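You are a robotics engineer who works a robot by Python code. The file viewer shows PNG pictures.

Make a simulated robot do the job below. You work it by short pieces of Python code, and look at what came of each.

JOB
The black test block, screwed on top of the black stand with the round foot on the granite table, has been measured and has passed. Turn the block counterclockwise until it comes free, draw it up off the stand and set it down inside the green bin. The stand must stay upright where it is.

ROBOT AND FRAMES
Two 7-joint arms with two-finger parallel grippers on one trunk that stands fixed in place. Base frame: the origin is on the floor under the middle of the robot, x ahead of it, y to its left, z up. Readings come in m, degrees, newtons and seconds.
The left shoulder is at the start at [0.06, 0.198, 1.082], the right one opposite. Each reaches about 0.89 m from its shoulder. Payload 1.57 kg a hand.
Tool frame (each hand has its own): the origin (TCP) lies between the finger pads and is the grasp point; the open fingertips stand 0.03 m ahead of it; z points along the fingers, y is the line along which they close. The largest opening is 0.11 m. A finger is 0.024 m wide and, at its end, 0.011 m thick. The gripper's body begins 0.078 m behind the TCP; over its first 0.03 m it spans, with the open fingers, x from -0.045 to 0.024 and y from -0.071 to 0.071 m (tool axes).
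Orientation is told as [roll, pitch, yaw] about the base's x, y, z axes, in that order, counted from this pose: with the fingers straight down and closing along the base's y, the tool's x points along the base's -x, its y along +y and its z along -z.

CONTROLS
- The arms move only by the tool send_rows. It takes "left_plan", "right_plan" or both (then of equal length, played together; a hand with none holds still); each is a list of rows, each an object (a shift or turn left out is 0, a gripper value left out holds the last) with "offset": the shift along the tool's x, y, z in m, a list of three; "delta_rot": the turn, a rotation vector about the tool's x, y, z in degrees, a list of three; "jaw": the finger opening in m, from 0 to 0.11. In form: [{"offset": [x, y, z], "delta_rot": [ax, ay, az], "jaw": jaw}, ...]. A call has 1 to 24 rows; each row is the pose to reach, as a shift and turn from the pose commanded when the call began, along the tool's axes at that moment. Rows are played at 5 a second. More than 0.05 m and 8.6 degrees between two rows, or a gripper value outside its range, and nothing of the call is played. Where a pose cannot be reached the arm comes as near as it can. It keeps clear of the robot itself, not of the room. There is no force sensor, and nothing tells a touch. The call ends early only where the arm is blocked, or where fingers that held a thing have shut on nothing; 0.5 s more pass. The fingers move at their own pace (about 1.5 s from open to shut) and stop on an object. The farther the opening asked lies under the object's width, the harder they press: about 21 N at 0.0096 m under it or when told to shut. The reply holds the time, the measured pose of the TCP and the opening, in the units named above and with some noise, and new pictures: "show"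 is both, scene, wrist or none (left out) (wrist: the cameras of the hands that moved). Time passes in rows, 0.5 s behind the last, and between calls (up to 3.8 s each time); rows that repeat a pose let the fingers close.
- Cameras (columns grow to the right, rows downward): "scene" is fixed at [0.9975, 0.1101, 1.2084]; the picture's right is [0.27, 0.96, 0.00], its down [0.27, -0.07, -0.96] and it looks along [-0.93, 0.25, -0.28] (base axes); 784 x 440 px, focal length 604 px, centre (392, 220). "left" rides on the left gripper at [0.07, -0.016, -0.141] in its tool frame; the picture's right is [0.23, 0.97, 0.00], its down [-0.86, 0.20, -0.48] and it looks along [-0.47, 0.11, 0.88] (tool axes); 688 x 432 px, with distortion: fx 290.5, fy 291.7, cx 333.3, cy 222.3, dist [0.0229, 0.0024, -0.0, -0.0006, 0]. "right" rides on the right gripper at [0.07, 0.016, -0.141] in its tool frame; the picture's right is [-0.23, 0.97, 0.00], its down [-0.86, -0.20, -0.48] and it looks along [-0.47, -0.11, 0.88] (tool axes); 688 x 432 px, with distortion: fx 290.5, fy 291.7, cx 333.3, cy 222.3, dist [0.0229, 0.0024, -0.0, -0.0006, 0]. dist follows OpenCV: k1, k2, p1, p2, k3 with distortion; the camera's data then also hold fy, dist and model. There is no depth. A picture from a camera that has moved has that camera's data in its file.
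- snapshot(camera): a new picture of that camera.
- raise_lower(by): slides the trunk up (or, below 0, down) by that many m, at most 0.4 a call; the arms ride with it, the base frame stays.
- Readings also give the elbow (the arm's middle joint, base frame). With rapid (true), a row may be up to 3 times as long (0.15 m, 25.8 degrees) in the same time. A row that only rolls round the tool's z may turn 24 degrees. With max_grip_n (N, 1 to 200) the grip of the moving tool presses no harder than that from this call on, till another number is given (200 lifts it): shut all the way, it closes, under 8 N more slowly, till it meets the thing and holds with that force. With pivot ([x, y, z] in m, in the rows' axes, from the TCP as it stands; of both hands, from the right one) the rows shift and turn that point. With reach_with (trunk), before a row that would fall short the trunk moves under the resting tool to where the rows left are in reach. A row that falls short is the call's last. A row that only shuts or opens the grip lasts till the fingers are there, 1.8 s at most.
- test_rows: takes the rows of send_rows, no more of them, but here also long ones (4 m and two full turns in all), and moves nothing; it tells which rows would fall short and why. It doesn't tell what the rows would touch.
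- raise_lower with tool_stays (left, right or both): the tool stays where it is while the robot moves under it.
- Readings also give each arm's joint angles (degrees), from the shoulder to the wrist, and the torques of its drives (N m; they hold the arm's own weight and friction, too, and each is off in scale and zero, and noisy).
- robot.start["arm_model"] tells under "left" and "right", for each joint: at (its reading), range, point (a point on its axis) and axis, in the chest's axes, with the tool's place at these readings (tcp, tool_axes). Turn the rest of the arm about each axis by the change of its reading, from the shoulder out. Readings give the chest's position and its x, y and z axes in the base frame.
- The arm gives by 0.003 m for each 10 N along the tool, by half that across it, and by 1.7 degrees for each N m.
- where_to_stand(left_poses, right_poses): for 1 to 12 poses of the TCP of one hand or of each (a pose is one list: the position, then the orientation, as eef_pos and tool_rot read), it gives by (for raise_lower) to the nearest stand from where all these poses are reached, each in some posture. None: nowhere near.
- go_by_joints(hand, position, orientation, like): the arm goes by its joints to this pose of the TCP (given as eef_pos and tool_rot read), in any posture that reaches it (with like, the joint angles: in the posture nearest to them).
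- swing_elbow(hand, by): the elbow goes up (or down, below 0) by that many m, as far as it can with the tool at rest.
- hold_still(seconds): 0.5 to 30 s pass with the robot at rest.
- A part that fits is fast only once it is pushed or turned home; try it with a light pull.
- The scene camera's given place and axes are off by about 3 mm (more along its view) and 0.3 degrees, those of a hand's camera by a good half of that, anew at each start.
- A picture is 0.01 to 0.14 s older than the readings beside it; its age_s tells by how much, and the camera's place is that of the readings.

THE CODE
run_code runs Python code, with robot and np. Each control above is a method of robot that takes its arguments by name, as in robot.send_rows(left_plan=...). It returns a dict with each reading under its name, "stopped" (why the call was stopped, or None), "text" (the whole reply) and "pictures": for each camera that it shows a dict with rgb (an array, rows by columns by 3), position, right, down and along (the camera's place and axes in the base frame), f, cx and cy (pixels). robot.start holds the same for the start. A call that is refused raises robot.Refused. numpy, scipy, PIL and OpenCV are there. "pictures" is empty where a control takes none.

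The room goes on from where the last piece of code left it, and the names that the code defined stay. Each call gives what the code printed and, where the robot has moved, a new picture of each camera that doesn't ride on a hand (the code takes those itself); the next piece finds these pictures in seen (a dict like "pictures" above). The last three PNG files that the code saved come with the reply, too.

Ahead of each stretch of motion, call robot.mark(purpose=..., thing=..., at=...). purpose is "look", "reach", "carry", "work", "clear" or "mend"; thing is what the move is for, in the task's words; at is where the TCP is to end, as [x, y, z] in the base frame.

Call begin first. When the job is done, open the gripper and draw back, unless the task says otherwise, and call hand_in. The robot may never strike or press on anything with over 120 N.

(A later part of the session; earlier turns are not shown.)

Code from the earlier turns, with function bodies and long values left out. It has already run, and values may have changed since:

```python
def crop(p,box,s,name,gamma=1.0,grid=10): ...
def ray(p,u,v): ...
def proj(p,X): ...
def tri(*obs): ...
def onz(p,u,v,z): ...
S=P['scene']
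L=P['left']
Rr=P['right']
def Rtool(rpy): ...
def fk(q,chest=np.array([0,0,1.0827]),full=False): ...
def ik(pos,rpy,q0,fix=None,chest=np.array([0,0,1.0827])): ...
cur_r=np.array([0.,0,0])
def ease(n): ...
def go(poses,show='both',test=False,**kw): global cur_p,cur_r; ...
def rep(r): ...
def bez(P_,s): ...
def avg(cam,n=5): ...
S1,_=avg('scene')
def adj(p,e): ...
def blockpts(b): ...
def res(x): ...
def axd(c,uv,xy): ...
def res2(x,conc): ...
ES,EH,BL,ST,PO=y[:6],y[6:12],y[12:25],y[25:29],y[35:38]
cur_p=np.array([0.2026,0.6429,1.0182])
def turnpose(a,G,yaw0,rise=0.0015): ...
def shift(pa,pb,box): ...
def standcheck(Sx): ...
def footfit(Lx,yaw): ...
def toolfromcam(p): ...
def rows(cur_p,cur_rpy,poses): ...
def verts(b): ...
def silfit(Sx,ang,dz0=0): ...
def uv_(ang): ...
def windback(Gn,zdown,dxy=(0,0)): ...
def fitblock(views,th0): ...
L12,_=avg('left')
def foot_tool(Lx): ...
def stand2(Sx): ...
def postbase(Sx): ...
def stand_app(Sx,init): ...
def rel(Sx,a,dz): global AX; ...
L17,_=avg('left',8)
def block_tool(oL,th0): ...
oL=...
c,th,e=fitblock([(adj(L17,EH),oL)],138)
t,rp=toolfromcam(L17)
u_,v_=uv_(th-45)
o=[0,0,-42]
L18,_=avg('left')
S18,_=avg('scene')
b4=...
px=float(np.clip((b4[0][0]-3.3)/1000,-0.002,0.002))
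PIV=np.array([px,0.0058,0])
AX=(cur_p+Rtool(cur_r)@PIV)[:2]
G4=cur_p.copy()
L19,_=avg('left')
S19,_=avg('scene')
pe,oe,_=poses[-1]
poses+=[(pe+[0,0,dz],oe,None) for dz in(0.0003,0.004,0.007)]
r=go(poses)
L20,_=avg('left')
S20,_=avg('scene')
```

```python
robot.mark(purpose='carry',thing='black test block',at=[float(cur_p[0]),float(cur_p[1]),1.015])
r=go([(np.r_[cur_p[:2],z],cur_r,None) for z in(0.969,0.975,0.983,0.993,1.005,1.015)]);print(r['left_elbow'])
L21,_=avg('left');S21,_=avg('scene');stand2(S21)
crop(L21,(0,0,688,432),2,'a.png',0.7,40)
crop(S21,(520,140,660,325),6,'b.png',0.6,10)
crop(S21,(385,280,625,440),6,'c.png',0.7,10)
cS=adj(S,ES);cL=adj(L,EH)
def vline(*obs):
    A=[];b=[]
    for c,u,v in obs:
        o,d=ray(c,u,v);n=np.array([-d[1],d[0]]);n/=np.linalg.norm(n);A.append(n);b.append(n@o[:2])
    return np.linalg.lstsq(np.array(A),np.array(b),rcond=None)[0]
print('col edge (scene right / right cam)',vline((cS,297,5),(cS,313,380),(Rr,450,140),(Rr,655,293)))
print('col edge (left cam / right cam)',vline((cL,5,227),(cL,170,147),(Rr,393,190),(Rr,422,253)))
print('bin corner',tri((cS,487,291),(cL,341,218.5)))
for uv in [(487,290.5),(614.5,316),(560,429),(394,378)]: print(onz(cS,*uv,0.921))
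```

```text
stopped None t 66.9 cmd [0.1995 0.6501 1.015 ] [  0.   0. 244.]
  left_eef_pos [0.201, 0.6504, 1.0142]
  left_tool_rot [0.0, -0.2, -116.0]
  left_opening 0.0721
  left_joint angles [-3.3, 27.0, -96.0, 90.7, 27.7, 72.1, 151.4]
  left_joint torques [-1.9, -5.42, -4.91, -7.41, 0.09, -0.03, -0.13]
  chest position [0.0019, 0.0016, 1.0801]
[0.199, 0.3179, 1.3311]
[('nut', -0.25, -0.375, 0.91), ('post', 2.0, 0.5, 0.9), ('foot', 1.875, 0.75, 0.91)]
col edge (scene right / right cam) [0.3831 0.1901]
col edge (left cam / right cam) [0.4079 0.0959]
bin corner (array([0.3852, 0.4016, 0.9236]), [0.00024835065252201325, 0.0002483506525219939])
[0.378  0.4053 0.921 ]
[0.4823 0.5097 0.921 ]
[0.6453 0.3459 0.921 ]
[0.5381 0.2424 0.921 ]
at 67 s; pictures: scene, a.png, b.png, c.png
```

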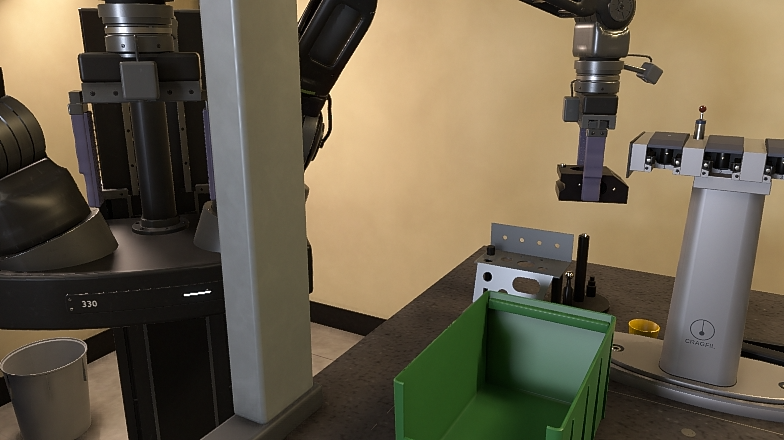

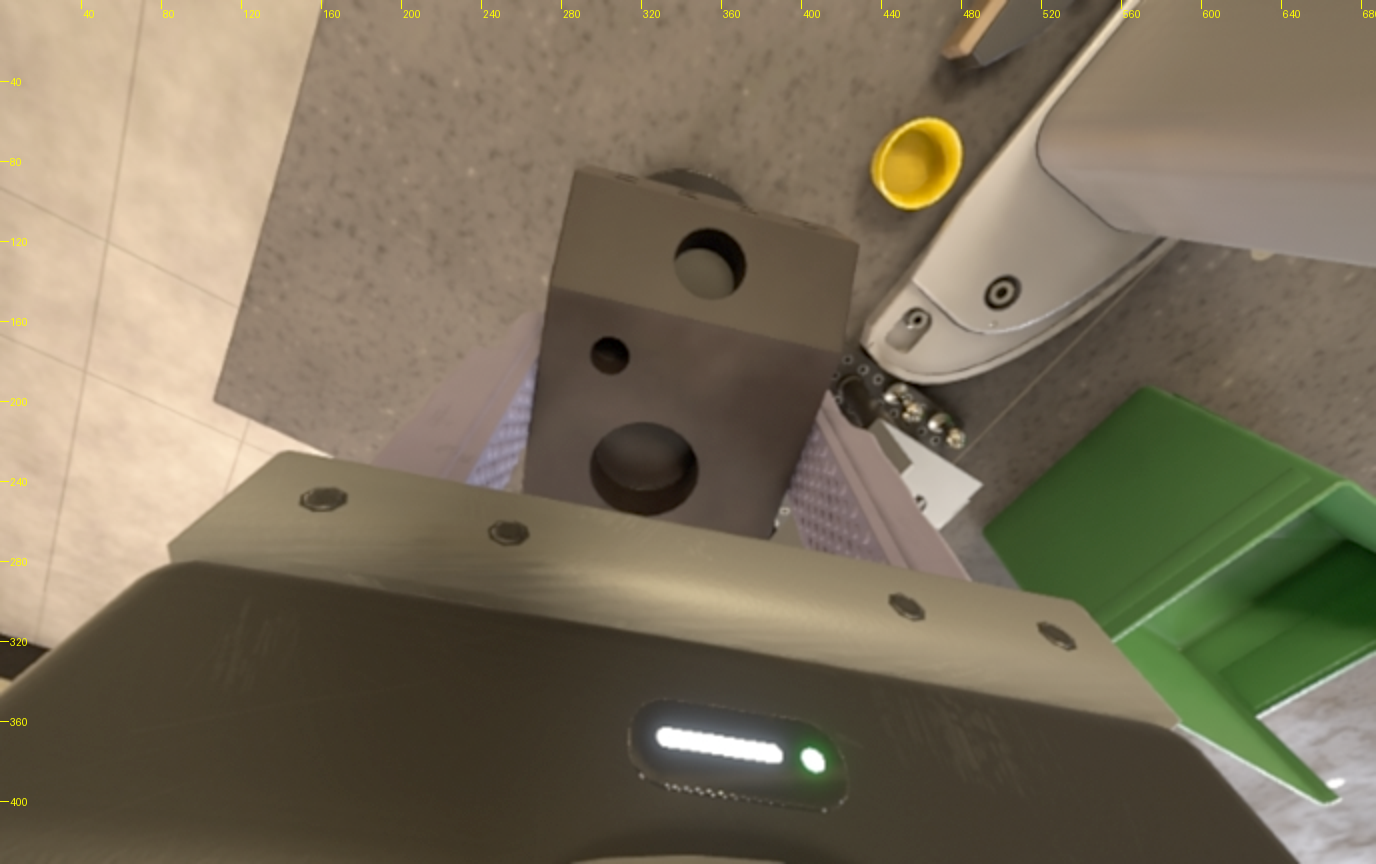

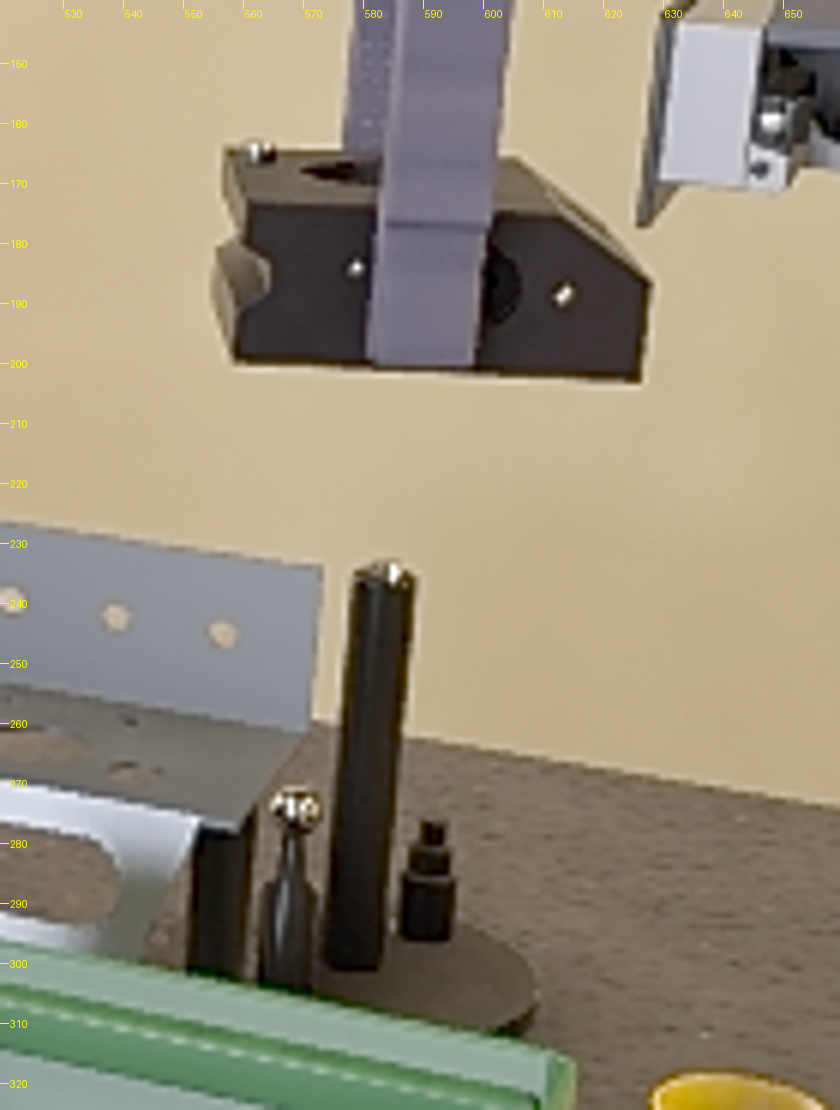

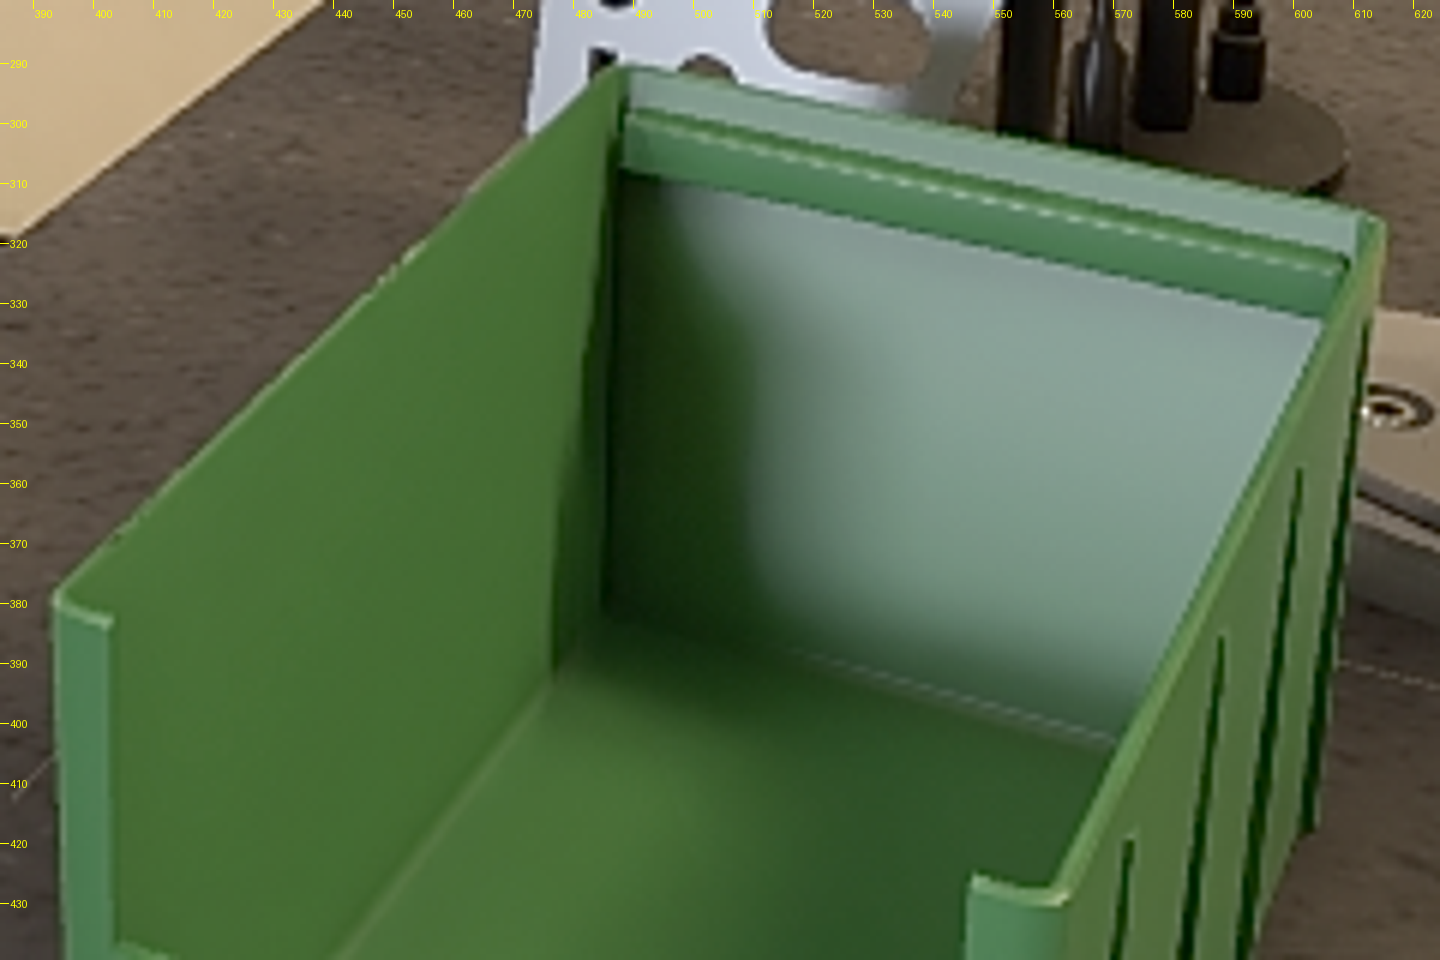

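```python
cL21=adj(L21,EH)
print('far rim corner',tri((cS,614,316),(cL21,670,241)))
print('near front rim',tri((cS,394,379),(cL21,663,401)))
rim=[onz(cS,*uv,0.923) for uv in [(487,290.5),(614.5,316),(562,429.5),(393.5,379)]];print(np.array(rim))
print('side lines x+y',[(p[0]+p[1]) for p in rim],'x-y',[(p[0]-p[1]) for p in rim])
q=np.array(r['left_joint angles']);ch=np.array(r['chest position'])
Bp=np.array([0.495,0.394,0.985])
CP=[cur_p,[0.205,0.50,1.03],[0.36,0.41,1.02],Bp]
col=np.array([(0.383,0.19),(0.352,0.158),(0.44,0.13)])
def segd(a,b,p):
    t=np.clip((p-a)@(b-a)/((b-a)@(b-a)),0,1);return np.linalg.norm(a+t*(b-a)-p)
for s in np.linspace(0,1,11):
    p=bez(CP,s);q,c=ik(p,[0,0,244-199*s],q);pts=fk(q,ch,True)[2]
    print(p,np.round(q),'elbow',pts[3],'col',round(min(segd(pts[3][:2],pts[5][:2],c_) for c_ in col),3),'rack',round(segd(np.array([0.343,0.632]),np.array([0.39,0.585]),p[:2]),3))
for z in(0.985,0.836):
  for j3 in(-100,-90,-70,-50,-30):
    qq,c=ik(np.r_[Bp[:2],z],[0,0,45],q,(2,j3));pts=fk(qq,ch,True)[2];print(z,np.round(qq),round(c,3),pts[3],pts[4],round(min(min(segd(pts[3][:2],pts[4][:2],c_),segd(pts[4][:2],pts[5][:2],c_)) for c_ in col),3))
go([(bez(CP,s),[0,0,244-199*s],None) for s in np.linspace(0,1,21)[1:]]+[(np.r_[Bp[:2],0.836],[0,0,45],None)],test=True)
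```

```text
far rim corner (array([0.486 , 0.5072, 0.9228]), [0.0007320576006952035, 0.0007320576006950923])
near front rim (array([0.5479, 0.2411, 0.9244]), [0.001969533616151584, 0.001969533616151448])
[[0.3823 0.4032 0.923 ]
 [0.4859 0.507  0.923 ]
 [0.6487 0.3454 0.923 ]
 [0.5427 0.2406 0.923 ]]
side lines x+y [np.float64(0.7855480014103379), np.float64(0.9928984074234289), np.float64(0.9941080615540383), np.float64(0.7833407157320209)] x-y [np.float64(-0.02089180592576001), np.float64(-0.021065169390973693), np.float64(0.3033486471117104), np.float64(0.30213154733249087)]
[0.1995 0.6501 1.015 ] [ -2.  27. -95.  90.  28.  72. 151.] elbow [0.2001 0.323  1.3288] col 0.224 rack 0.145
[0.2055 0.6069 1.0188] [ -20.   27. -108.  100.   25.   69.  134.] elbow [0.193  0.284  1.3483] col 0.203 rack 0.14
[0.2194 0.5674 1.021 ] [ -35.   29. -117.  107.   24.   68.  117.] elbow [0.1891 0.2481 1.3589] col 0.186 rack 0.14
[0.2402 0.5316 1.0217] [ -46.   31. -122.  112.   23.   66.  103.] elbow [0.1809 0.2187 1.366 ] col 0.182 rack 0.144
[0.267  0.4997 1.021 ] [ -55.   31. -123.  115.   20.   65.   91.] elbow [0.1686 0.1992 1.3715] col 0.187 rack 0.147
[0.2987 0.4718 1.0187] [ -61.   30. -121.  115.   17.   64.   80.] elbow [0.1553 0.1928 1.376 ] col 0.191 rack 0.145
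[0.3342 0.4478 1.015 ] [ -65.   27. -115.  114.   13.   62.   71.] elbow [0.1454 0.2008 1.379 ] col 0.19 rack 0.148
[0.3727 0.428  1.0097] [ -62.   23. -104.  111.    8.   62.   61.] elbow [0.1443 0.22   1.3786] col 0.183 rack 0.158
[0.413  0.4124 1.003 ] [-52.  23. -88. 106.   7.  62.  48.] elbow [0.1634 0.2301 1.3718] col 0.162 rack 0.174
[0.4541 0.401  0.9947] [-40.  26. -75. 100.   9.  62.  31.] elbow [0.194  0.2306 1.3591] col 0.138 rack 0.195
[0.495 0.394 0.985] [-30.  31. -64.  92.  11.  64.  13.] elbow [0.2256 0.2327 1.3414] col 0.118 rack 0.218
0.985 [ -36.   64. -100.   92.   54.   81.  -15.] 0.0 [0.3036 0.1214 1.2578] [0.3836 0.2013 1.2618] 0.008
0.985 [-37.  52. -90.  92.  40.  73.  -7.] 0.0 [0.2768 0.151  1.2983] [0.3631 0.2239 1.2928] 0.039
0.985 [-33.  34. -70.  92.  16.  65.   9.] 0.0 [0.234  0.217  1.3375] [0.3304 0.2745 1.3229] 0.1
0.985 [-21.  25. -50.  92.   0.  63.  20.] 0.0 [0.2102 0.2647 1.3446] [0.3121 0.311  1.3283] 0.14
0.985 [ -7.  20. -30.  92. -10.  64.  28.] 0.0 [0.1967 0.2965 1.3421] [0.3018 0.3354 1.3264] 0.163
0.836 [ -28.   90. -100.   98.   82.   81.  -25.] 0.0 [0.3504 0.0958 1.1239] [0.4203 0.184  1.112 ] 0.033
0.836 [-29.  78. -90.  98.  70.  70. -22.] 0.0 [0.3424 0.1148 1.1807] [0.4142 0.1984 1.1551] 0.018
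0.836 [-25.  56. -70.  98.  44.  52.  -9.] 0.0 [0.3129 0.182  1.261 ] [0.3919 0.2493 1.2159] 0.039
0.836 [-14.  42. -50.  98.  18.  45.   8.] 0.0 [0.2838 0.2473 1.2912] [0.3698 0.2988 1.2388] 0.1
0.836 [ -0.  35. -30.  98.  -3.  43.  23.] 0.0 [0.2615 0.2968 1.2964] [0.353  0.3363 1.2427] 0.146
every row is in reach
at 67 s; pictures: scene
```

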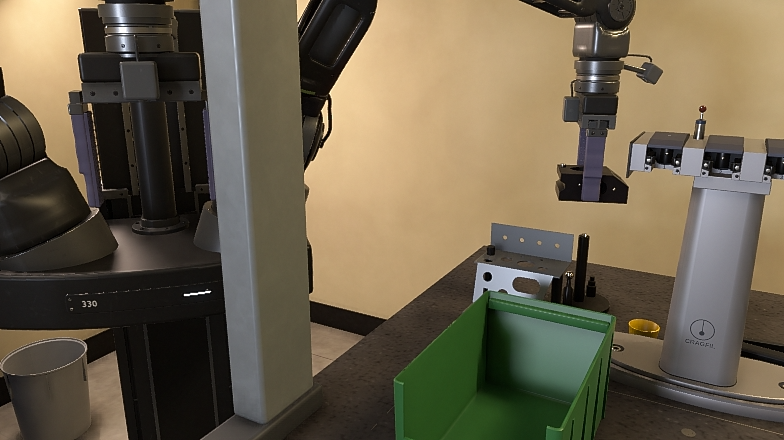

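```python
Bxy=np.array([0.508,0.3866])
M=np.array([0.415,0.42,0.998])
CP=[cur_p.copy(),[0.203,0.53,1.02],[0.30,0.445,1.02],M]
robot.mark(purpose='carry',thing='black test block',at=[0.508,0.3866,0.836])
ss=0.5*ease(24)+0.5*np.arange(1,25)/24
r=go([(bez(CP,s),[0,0,244-199*(i+1)/24],None) for i,s in enumerate(ss)]);print(r['left_elbow'])
q=np.array(r['left_joint angles']);ch=np.array(r['chest position'])
path2=[bez([cur_p,[0.47,0.402,0.99],np.r_[Bxy,1.0],np.r_[Bxy,0.955]],s) for s in(0.1,0.27,0.45,0.63,0.82,1)]+[np.r_[Bxy,z] for z in(0.93,0.905,0.882,0.864,0.853,0.848)]
cl=[]
for p in path2:
    q,c=ik(p,[0,0,45],q);pts=fk(q,ch,True)[2];cl.append(min(min(segd(pts[3][:2],pts[4][:2],c_),segd(pts[4][:2],pts[5][:2],c_)) for c_ in col))
    print(p,np.round(q),round(cl[-1],3))
L22=r['pictures']['left'];crop(L22,(0,0,688,432),2,'a.png',0.7,40)
if not r['stopped'] and min(cl)>0.11:
    r=go([(p,[0,0,45],None) for p in path2]);print(r['left_elbow'])
    print(fk(r['left_joint angles'],np.array(r['chest position']))[0])
    L23,_=avg('left');S23,_=avg('scene')
    crop(L23,(0,0,688,432),2,'b.png',0.7,40)
    crop(S23,(385,240,625,440),5,'c.png',0.7,10)
```

```text
stopped None t 72.2 cmd [0.415 0.42  0.998] [ 0.  0. 45.]
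  left_eef_pos [0.4151, 0.4203, 0.9956]
  left_tool_rot [-0.2, 0.0, 45.3]
  left_opening 0.0721
  left_joint angles [-43.9, 12.7, -75.1, 105.9, -5.6, 60.7, 17.8]
  left_joint torques [-3.26, -1.69, 1.27, -8.45, 0.06, 0.09, -0.14]
  chest position [0.002, 0.0008, 1.0817]
[0.1354, 0.2745, 1.3707]
[0.431  0.4147 0.9961] [-39.  17. -71. 103.  -1.  61.  16.] 0.172
[0.4554 0.4062 0.994 ] [-35.  22. -67.  99.   3.  62.  15.] 0.15
[0.477  0.3984 0.9915] [-32.  26. -64.  95.   6.  63.  15.] 0.132
[0.4935 0.3923 0.9861] [-29.  29. -62.  92.   9.  64.  15.] 0.118
[0.5044 0.388  0.9744] [-27.  32. -60.  91.  10.  63.  14.] 0.109
[0.508  0.3866 0.955 ] [-26.  34. -59.  92.  12.  60.  14.] 0.104
[0.508  0.3866 0.93  ] [-24.  35. -57.  93.  13.  57.  13.] 0.1
[0.508  0.3866 0.905 ] [-21.  37. -56.  94.  15.  54.  12.] 0.097
[0.508  0.3866 0.882 ] [-19.  39. -54.  95.  17.  51.  10.] 0.094
[0.508  0.3866 0.864 ] [-17.  41. -53.  95.  18.  49.  10.] 0.092
[0.508  0.3866 0.853 ] [-16.  42. -52.  95.  18.  48.   9.] 0.091
[0.508  0.3866 0.848 ] [-16.  43. -51.  95.  19.  47.   9.] 0.09
at 72 s; pictures: scene, a.png
```

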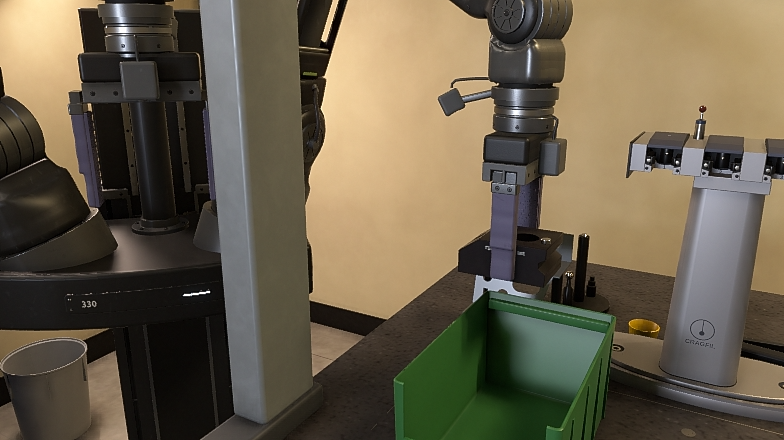

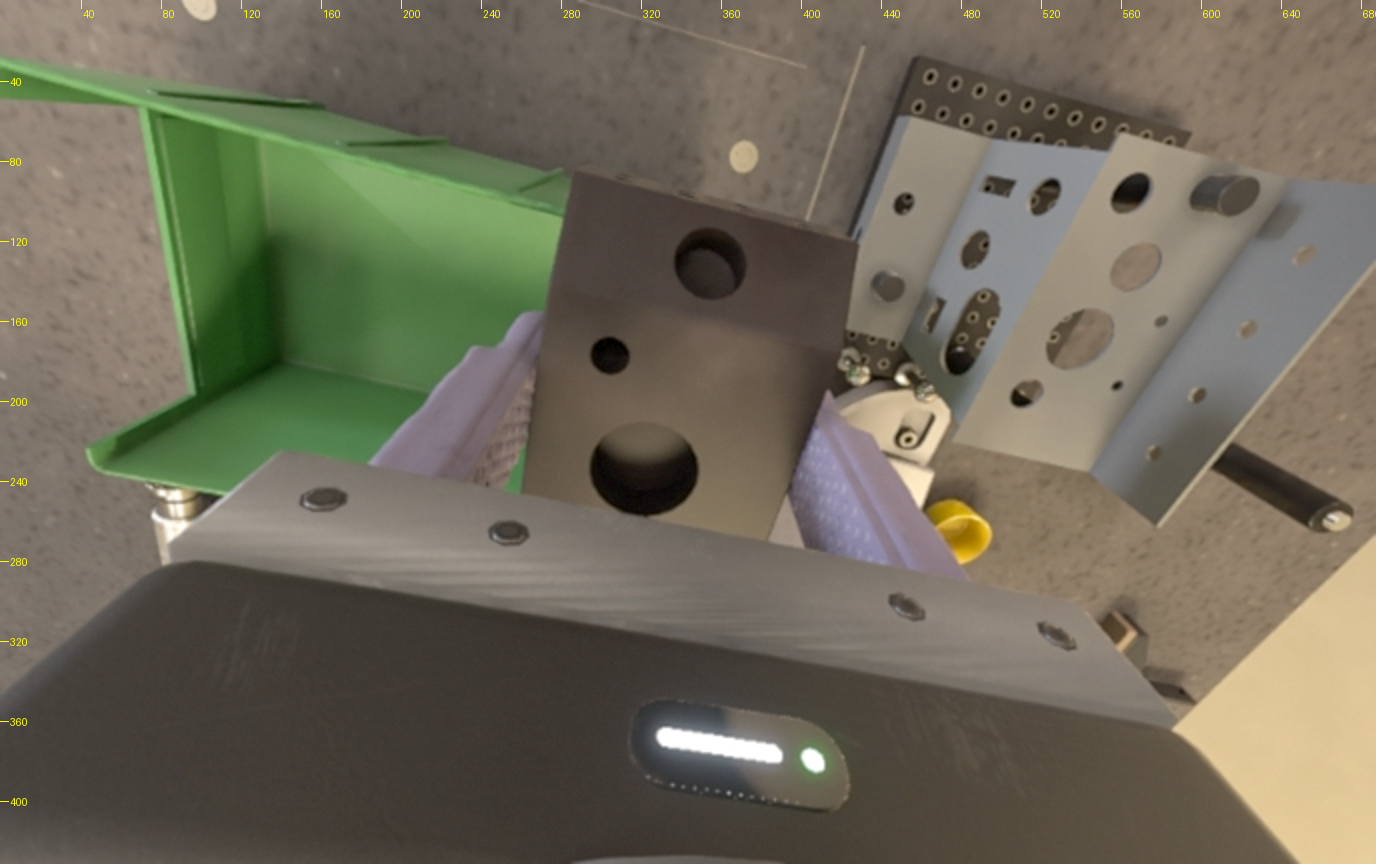

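```python
L22,_=avg('left');c22=adj(L22,EH)
def onplane(c,u,v,n,d):
    o,r_=ray(c,u,v);n=np.array(n,float);return o+r_*(d-n@o)/(n@r_)
print('far floor edge',onplane(c22,139,181,[1,1,0],0.988),onplane(c22,210,195,[1,1,0],0.988))
print('near floor edge',onplane(cS,477,393,[1,1,0],0.791),onplane(cS,441,438,[1,1,0],0.791))
print('end floor edge',onplane(cS,570,403.5,[1,-1,0],-0.016))
print('table dot',tri((c22,371,78),(cL,337.7,165)))
print('far rim',onz(c22,50,235,0.923),onz(c22,105,246,0.923),'near rim',onz(c22,275,104,0.923),onz(c22,70,52,0.923))
r=go([(p,[0,0,45],None) for p in path2]);print(r['left_elbow'])
print(fk(r['left_joint angles'],np.array(r['chest position']))[0])
L23,_=avg('left');S23,_=avg('scene');print(toolfromcam(L23))
crop(L23,(0,0,688,432),2,'b.png',0.7,40)
crop(S23,(385,240,625,440),5,'c.png',0.7,10)
```

```text
far floor edge [0.6439 0.3441 0.8059] [0.5865 0.4015 0.8035]
near floor edge [0.4064 0.3846 0.8007] [0.48   0.311  0.8037]
end floor edge [0.4618 0.4778 0.8041]
table dot (array([0.3546, 0.3918, 0.7949]), [0.0002234368861558206, 0.0002234368861558551])
far rim [0.6515 0.3443 0.923 ] [0.6229 0.375  0.923 ] near rim [0.4282 0.3591 0.923 ] [0.5192 0.2698 0.923 ]
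stopped None t 75.2 cmd [0.508  0.3866 0.848 ] [ 0.  0. 45.]
  left_eef_pos [0.5078, 0.3858, 0.8458]
  left_tool_rot [-0.1, 0.0, 45.3]
  left_opening 0.0721
  left_joint angles [-16.5, 42.3, -51.7, 96.0, 19.0, 47.1, 8.9]
  left_joint torques [-6.0, -14.99, -2.91, -6.76, 0.01, 0.18, -0.09]
  chest position [0.0016, 0.0007, 1.0804]
[0.2832, 0.2375, 1.2972]
[0.5077 0.3856 0.8473]
(array([0.51  , 0.3836, 0.8455]), array([-0.0883,  0.1752, 45.1288]))
at 75 s; pictures: scene, b.png, c.png
```

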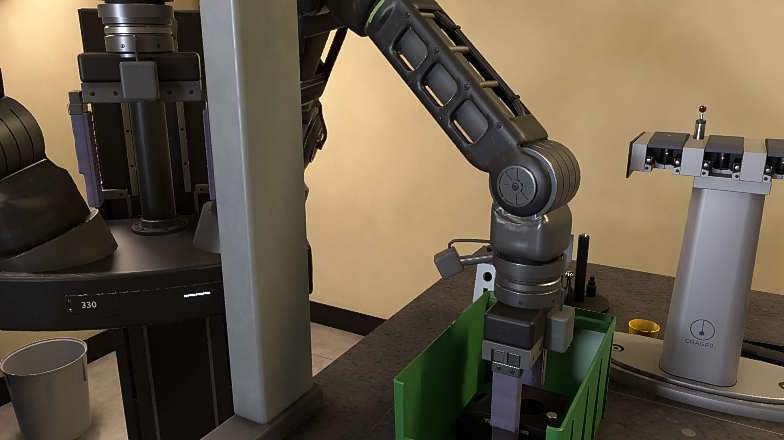

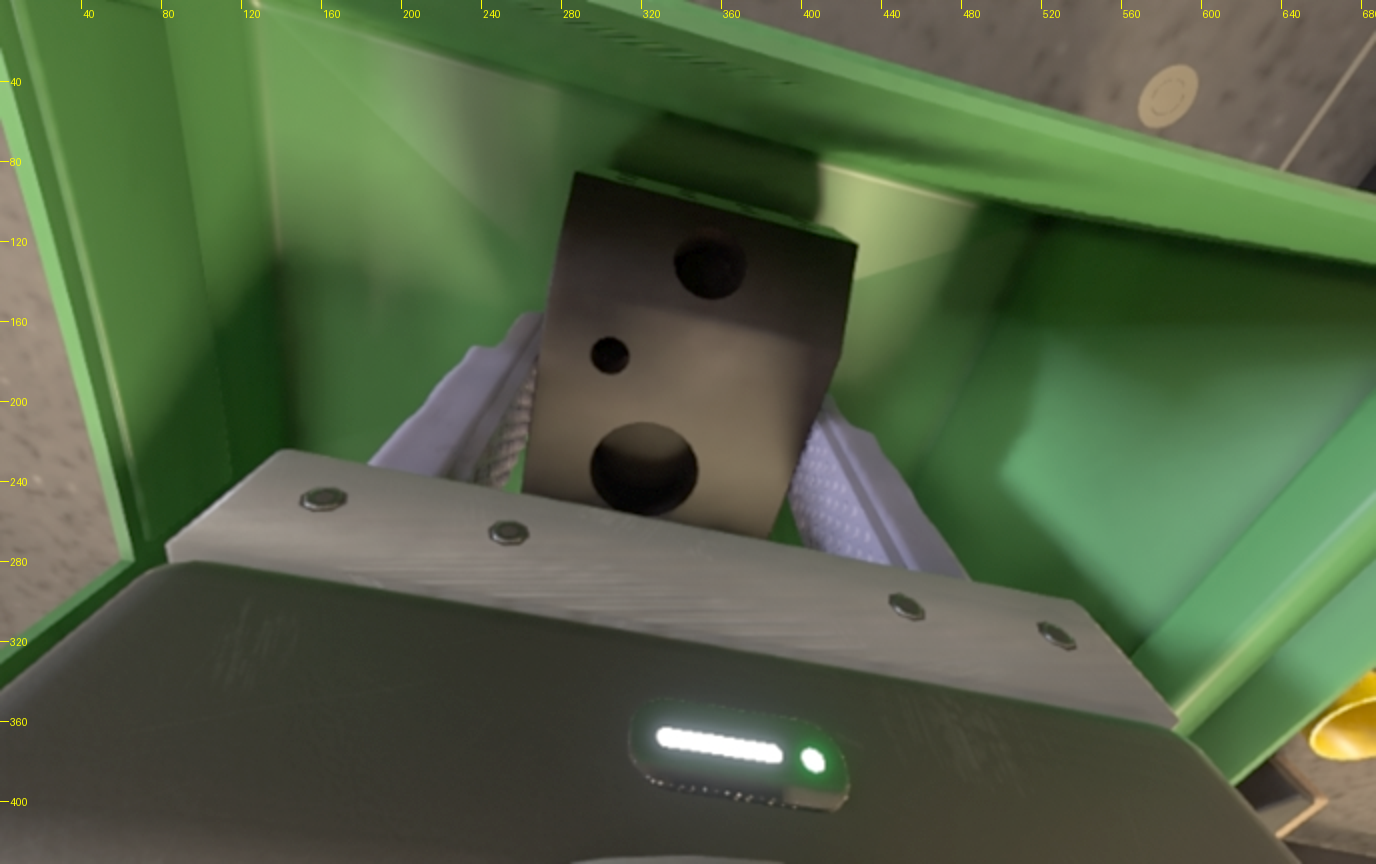

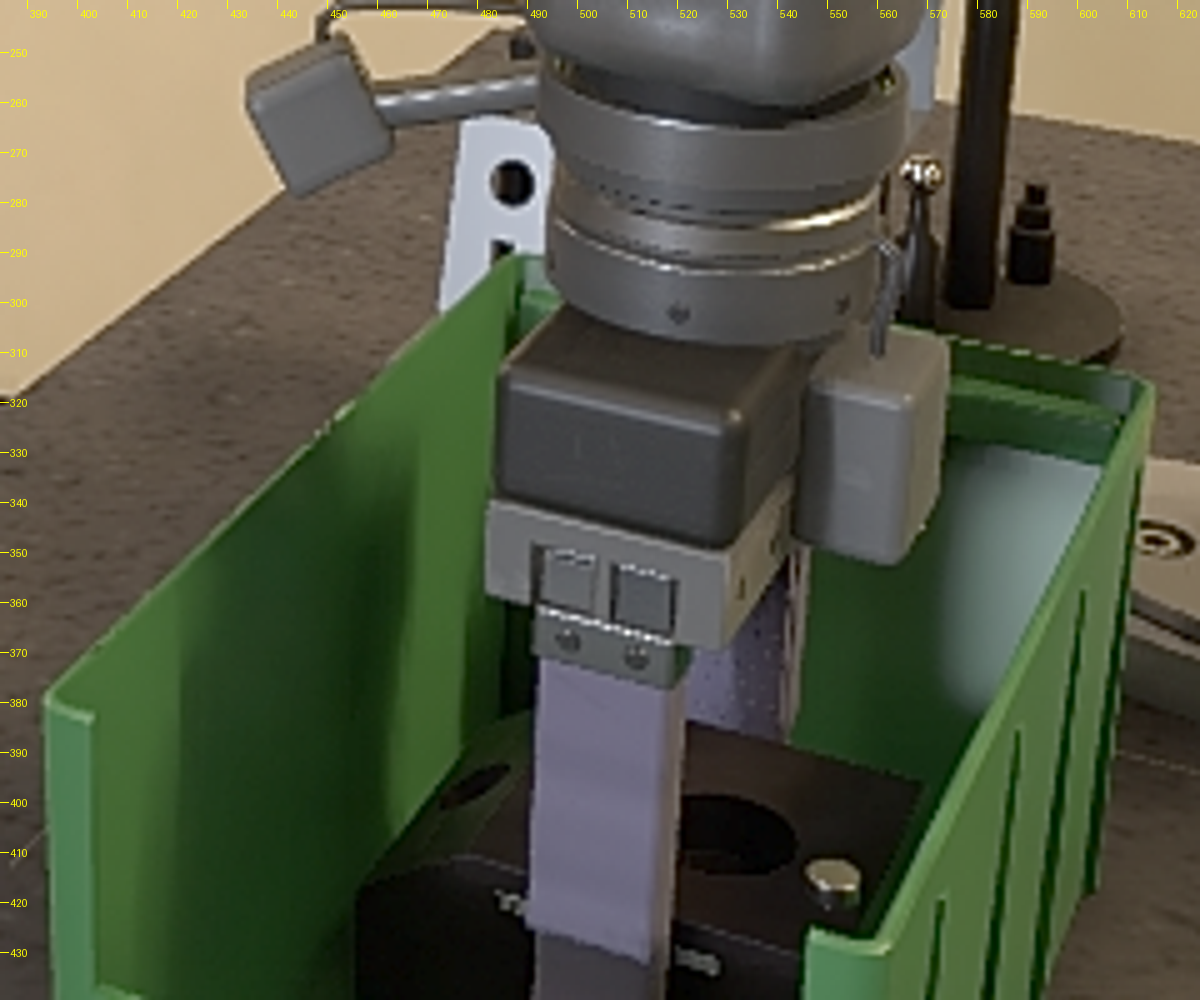

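```python
robot.mark(purpose='carry',thing='black test block',at=[0.508,0.3866,0.835])
r=go([(np.r_[Bxy,z],[0,0,45],None) for z in(0.844,0.840,0.837,0.835)])
print(fk(r['left_joint angles'],np.array(r['chest position']))[0])
L24,_=avg('left');S24,_=avg('scene');print(toolfromcam(L24))
sh=shift(S23,S24,(544,409,559,424));print('block px',sh,'per mm',proj(cS,[0.55,0.40,0.85])-proj(cS,[0.55,0.40,0.851]))
print('in hand',shift(L23,L24,(290,163,320,192)))
crop(L24,(0,0,688,432),2,'b.png',0.7,40)
crop(S24,(385,240,625,440),5,'c.png',0.7,10)
```

```text
stopped None t 76.1 cmd [0.508  0.3866 0.835 ] [ 0.  0. 45.]
  left_eef_pos [0.5084, 0.3861, 0.8374]
  left_tool_rot [0.0, 0.0, 45.1]
  left_opening 0.0721
  left_joint angles [-15.5, 43.3, -50.9, 95.6, 19.4, 46.4, 8.6]
  left_joint torques [-4.27, -10.6, -0.13, -4.44, 0.69, -0.33, -0.17]
  chest position [0.0017, 0.0012, 1.0804]
[0.5091 0.3867 0.839 ]
(array([0.5106, 0.3838, 0.8379]), array([ 0.0912,  0.1121, 45.1447]))
block px lost per mm [-0.0731  0.8831]
in hand [-0.   -0.03  1.  ]
at 76 s; pictures: scene, b.png, c.png
```

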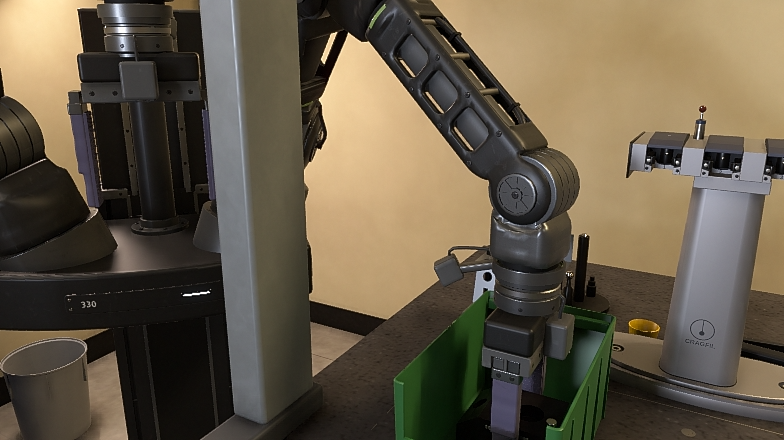

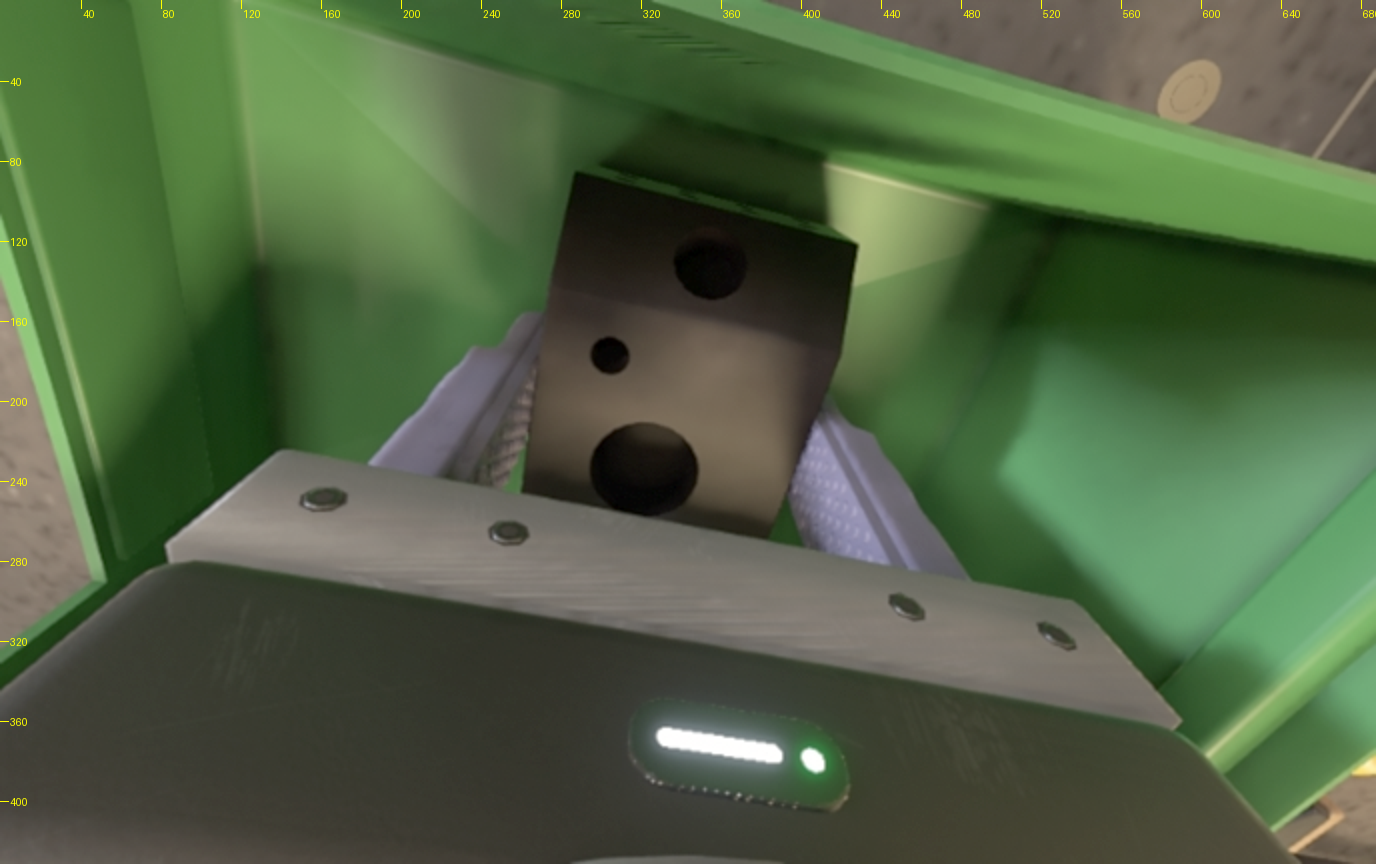

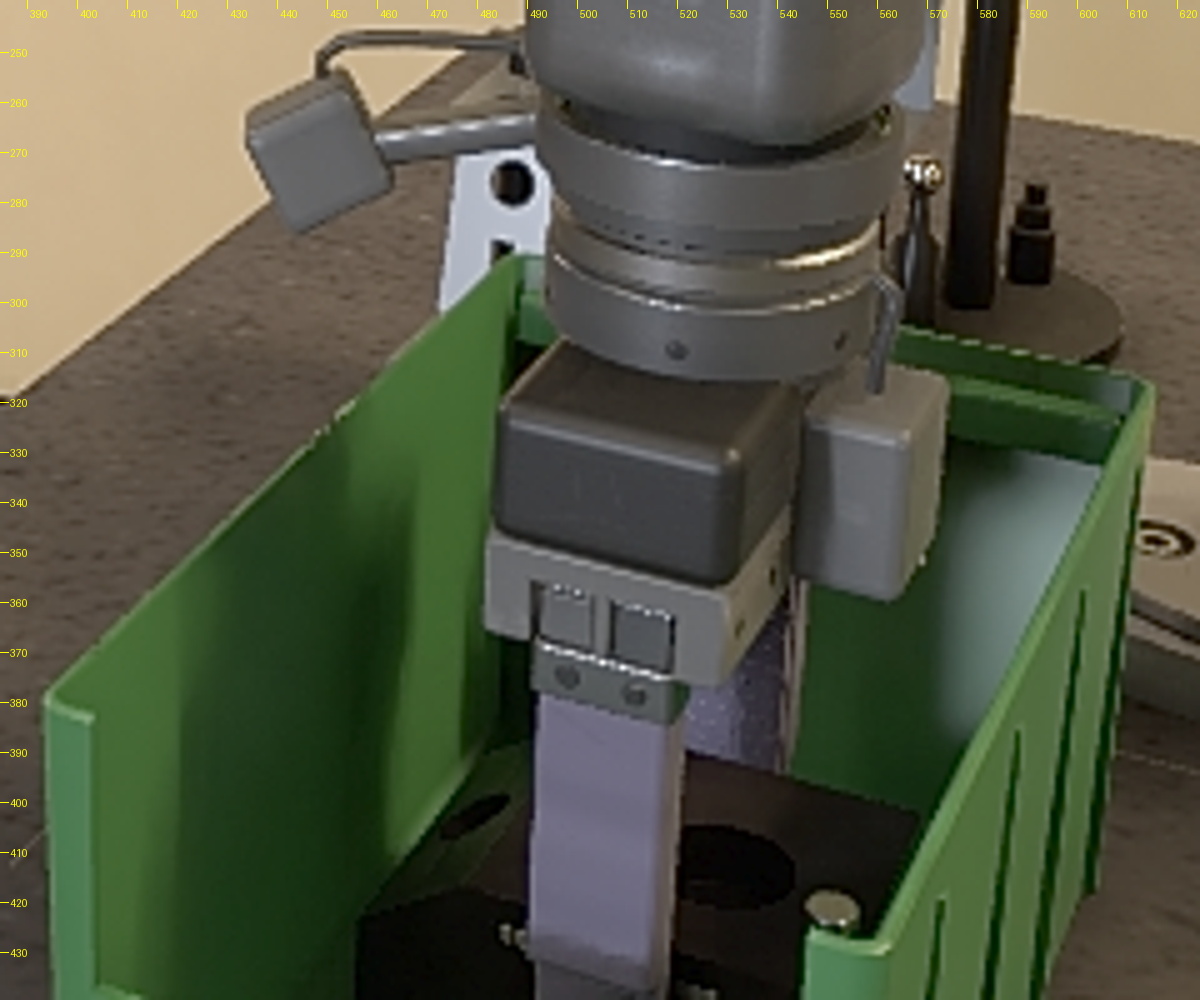

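```python
E=np.array([0.45,0.41,1.01]);o=[0,0,45]
robot.mark(purpose='clear',thing='black test block',at=E.tolist())
poses=[(cur_p.copy(),o,0.096)]+[(np.r_[Bxy,z],o,None) for z in(0.845,0.868,0.90,0.935)]
poses+=[(bez([np.r_[Bxy,0.935],np.r_[Bxy,0.995],E],s),o,0.11) for s in(0.3,0.6,0.82,0.95,1)]
r=go(poses)
L25,_=avg('left');S25,_=avg('scene');stand2(S25)
print('bin',shift(S1,S25,(388,372,410,400)),'cup',shift(S1,S25,(625,314,662,334)),'rack',shift(S1,S25,(690,100,715,140)))
crop(L25,(0,0,688,432),2,'b.png',0.7,40)
crop(S25,(385,200,665,440),4,'c.png',0.7,20)
```

```text
stopped None t 79.2 cmd [0.45 0.41 1.01] [ 0.  0. 45.]
  left_eef_pos [0.4494, 0.4096, 1.008]
  left_tool_rot [-0.2, 0.0, 45.0]
  left_opening 0.11
  left_joint angles [-38.2, 19.3, -69.6, 98.8, 0.8, 64.2, 16.1]
  left_joint torques [-3.28, -3.99, -0.04, -6.61, 0.08, 0.18, -0.16]
  chest position [0.002, 0.0016, 1.0807]
[('nut', -0.375, -0.25, 0.91), ('post', 2.0, 0.5, 0.91), ('foot', 1.875, 0.75, 0.91)]
bin [ 0.01 -0.02  1.  ] cup [ 0.04 -0.06  0.96] rack [ 0.   -0.01  0.99]
at 79 s; pictures: scene, b.png, c.png
```

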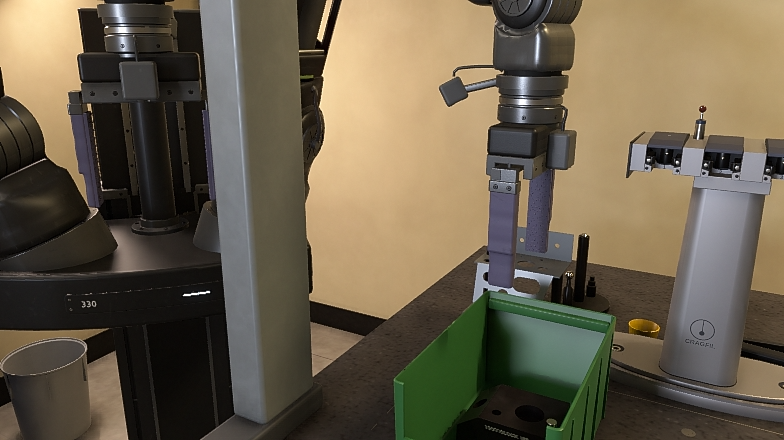

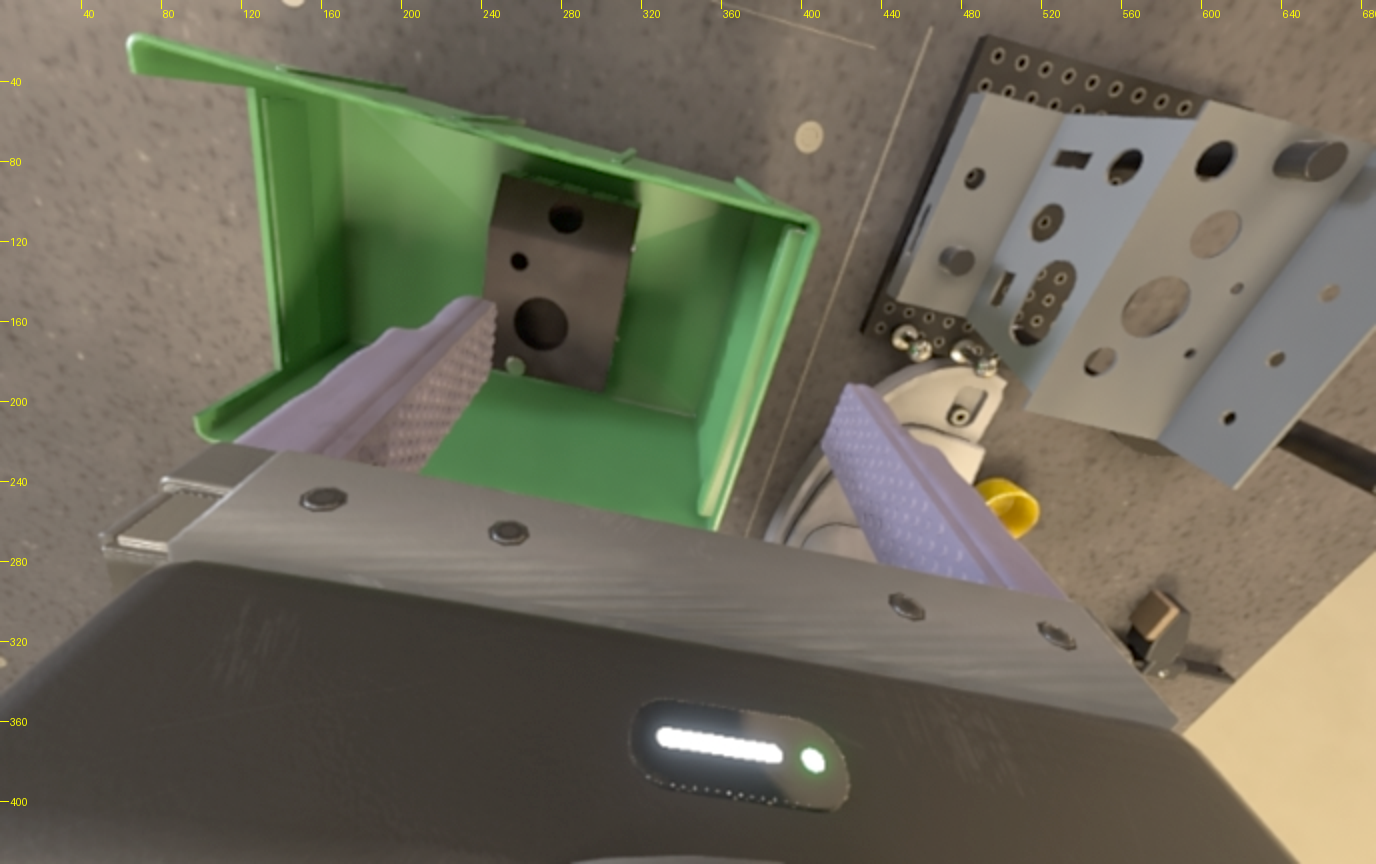

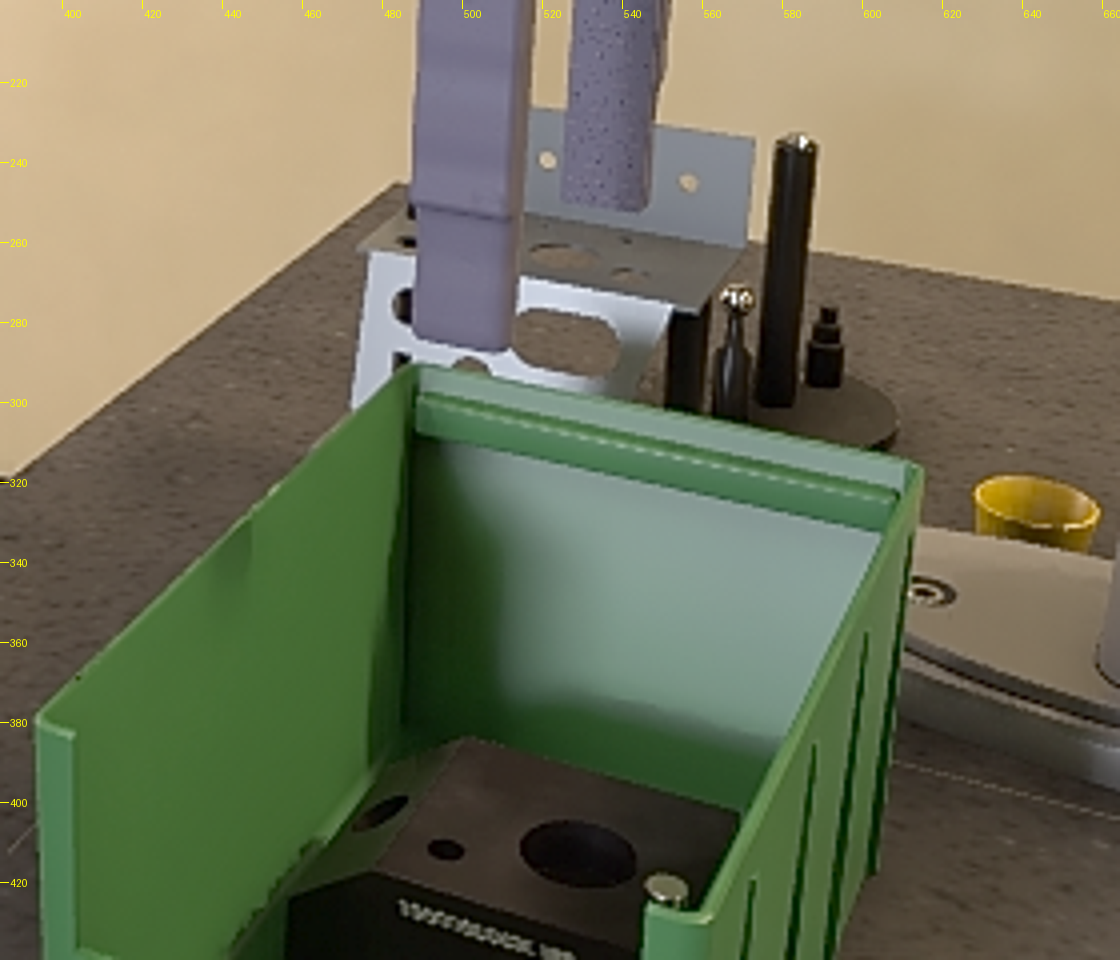

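Request:
hand_in()

```text
Handed in.
```

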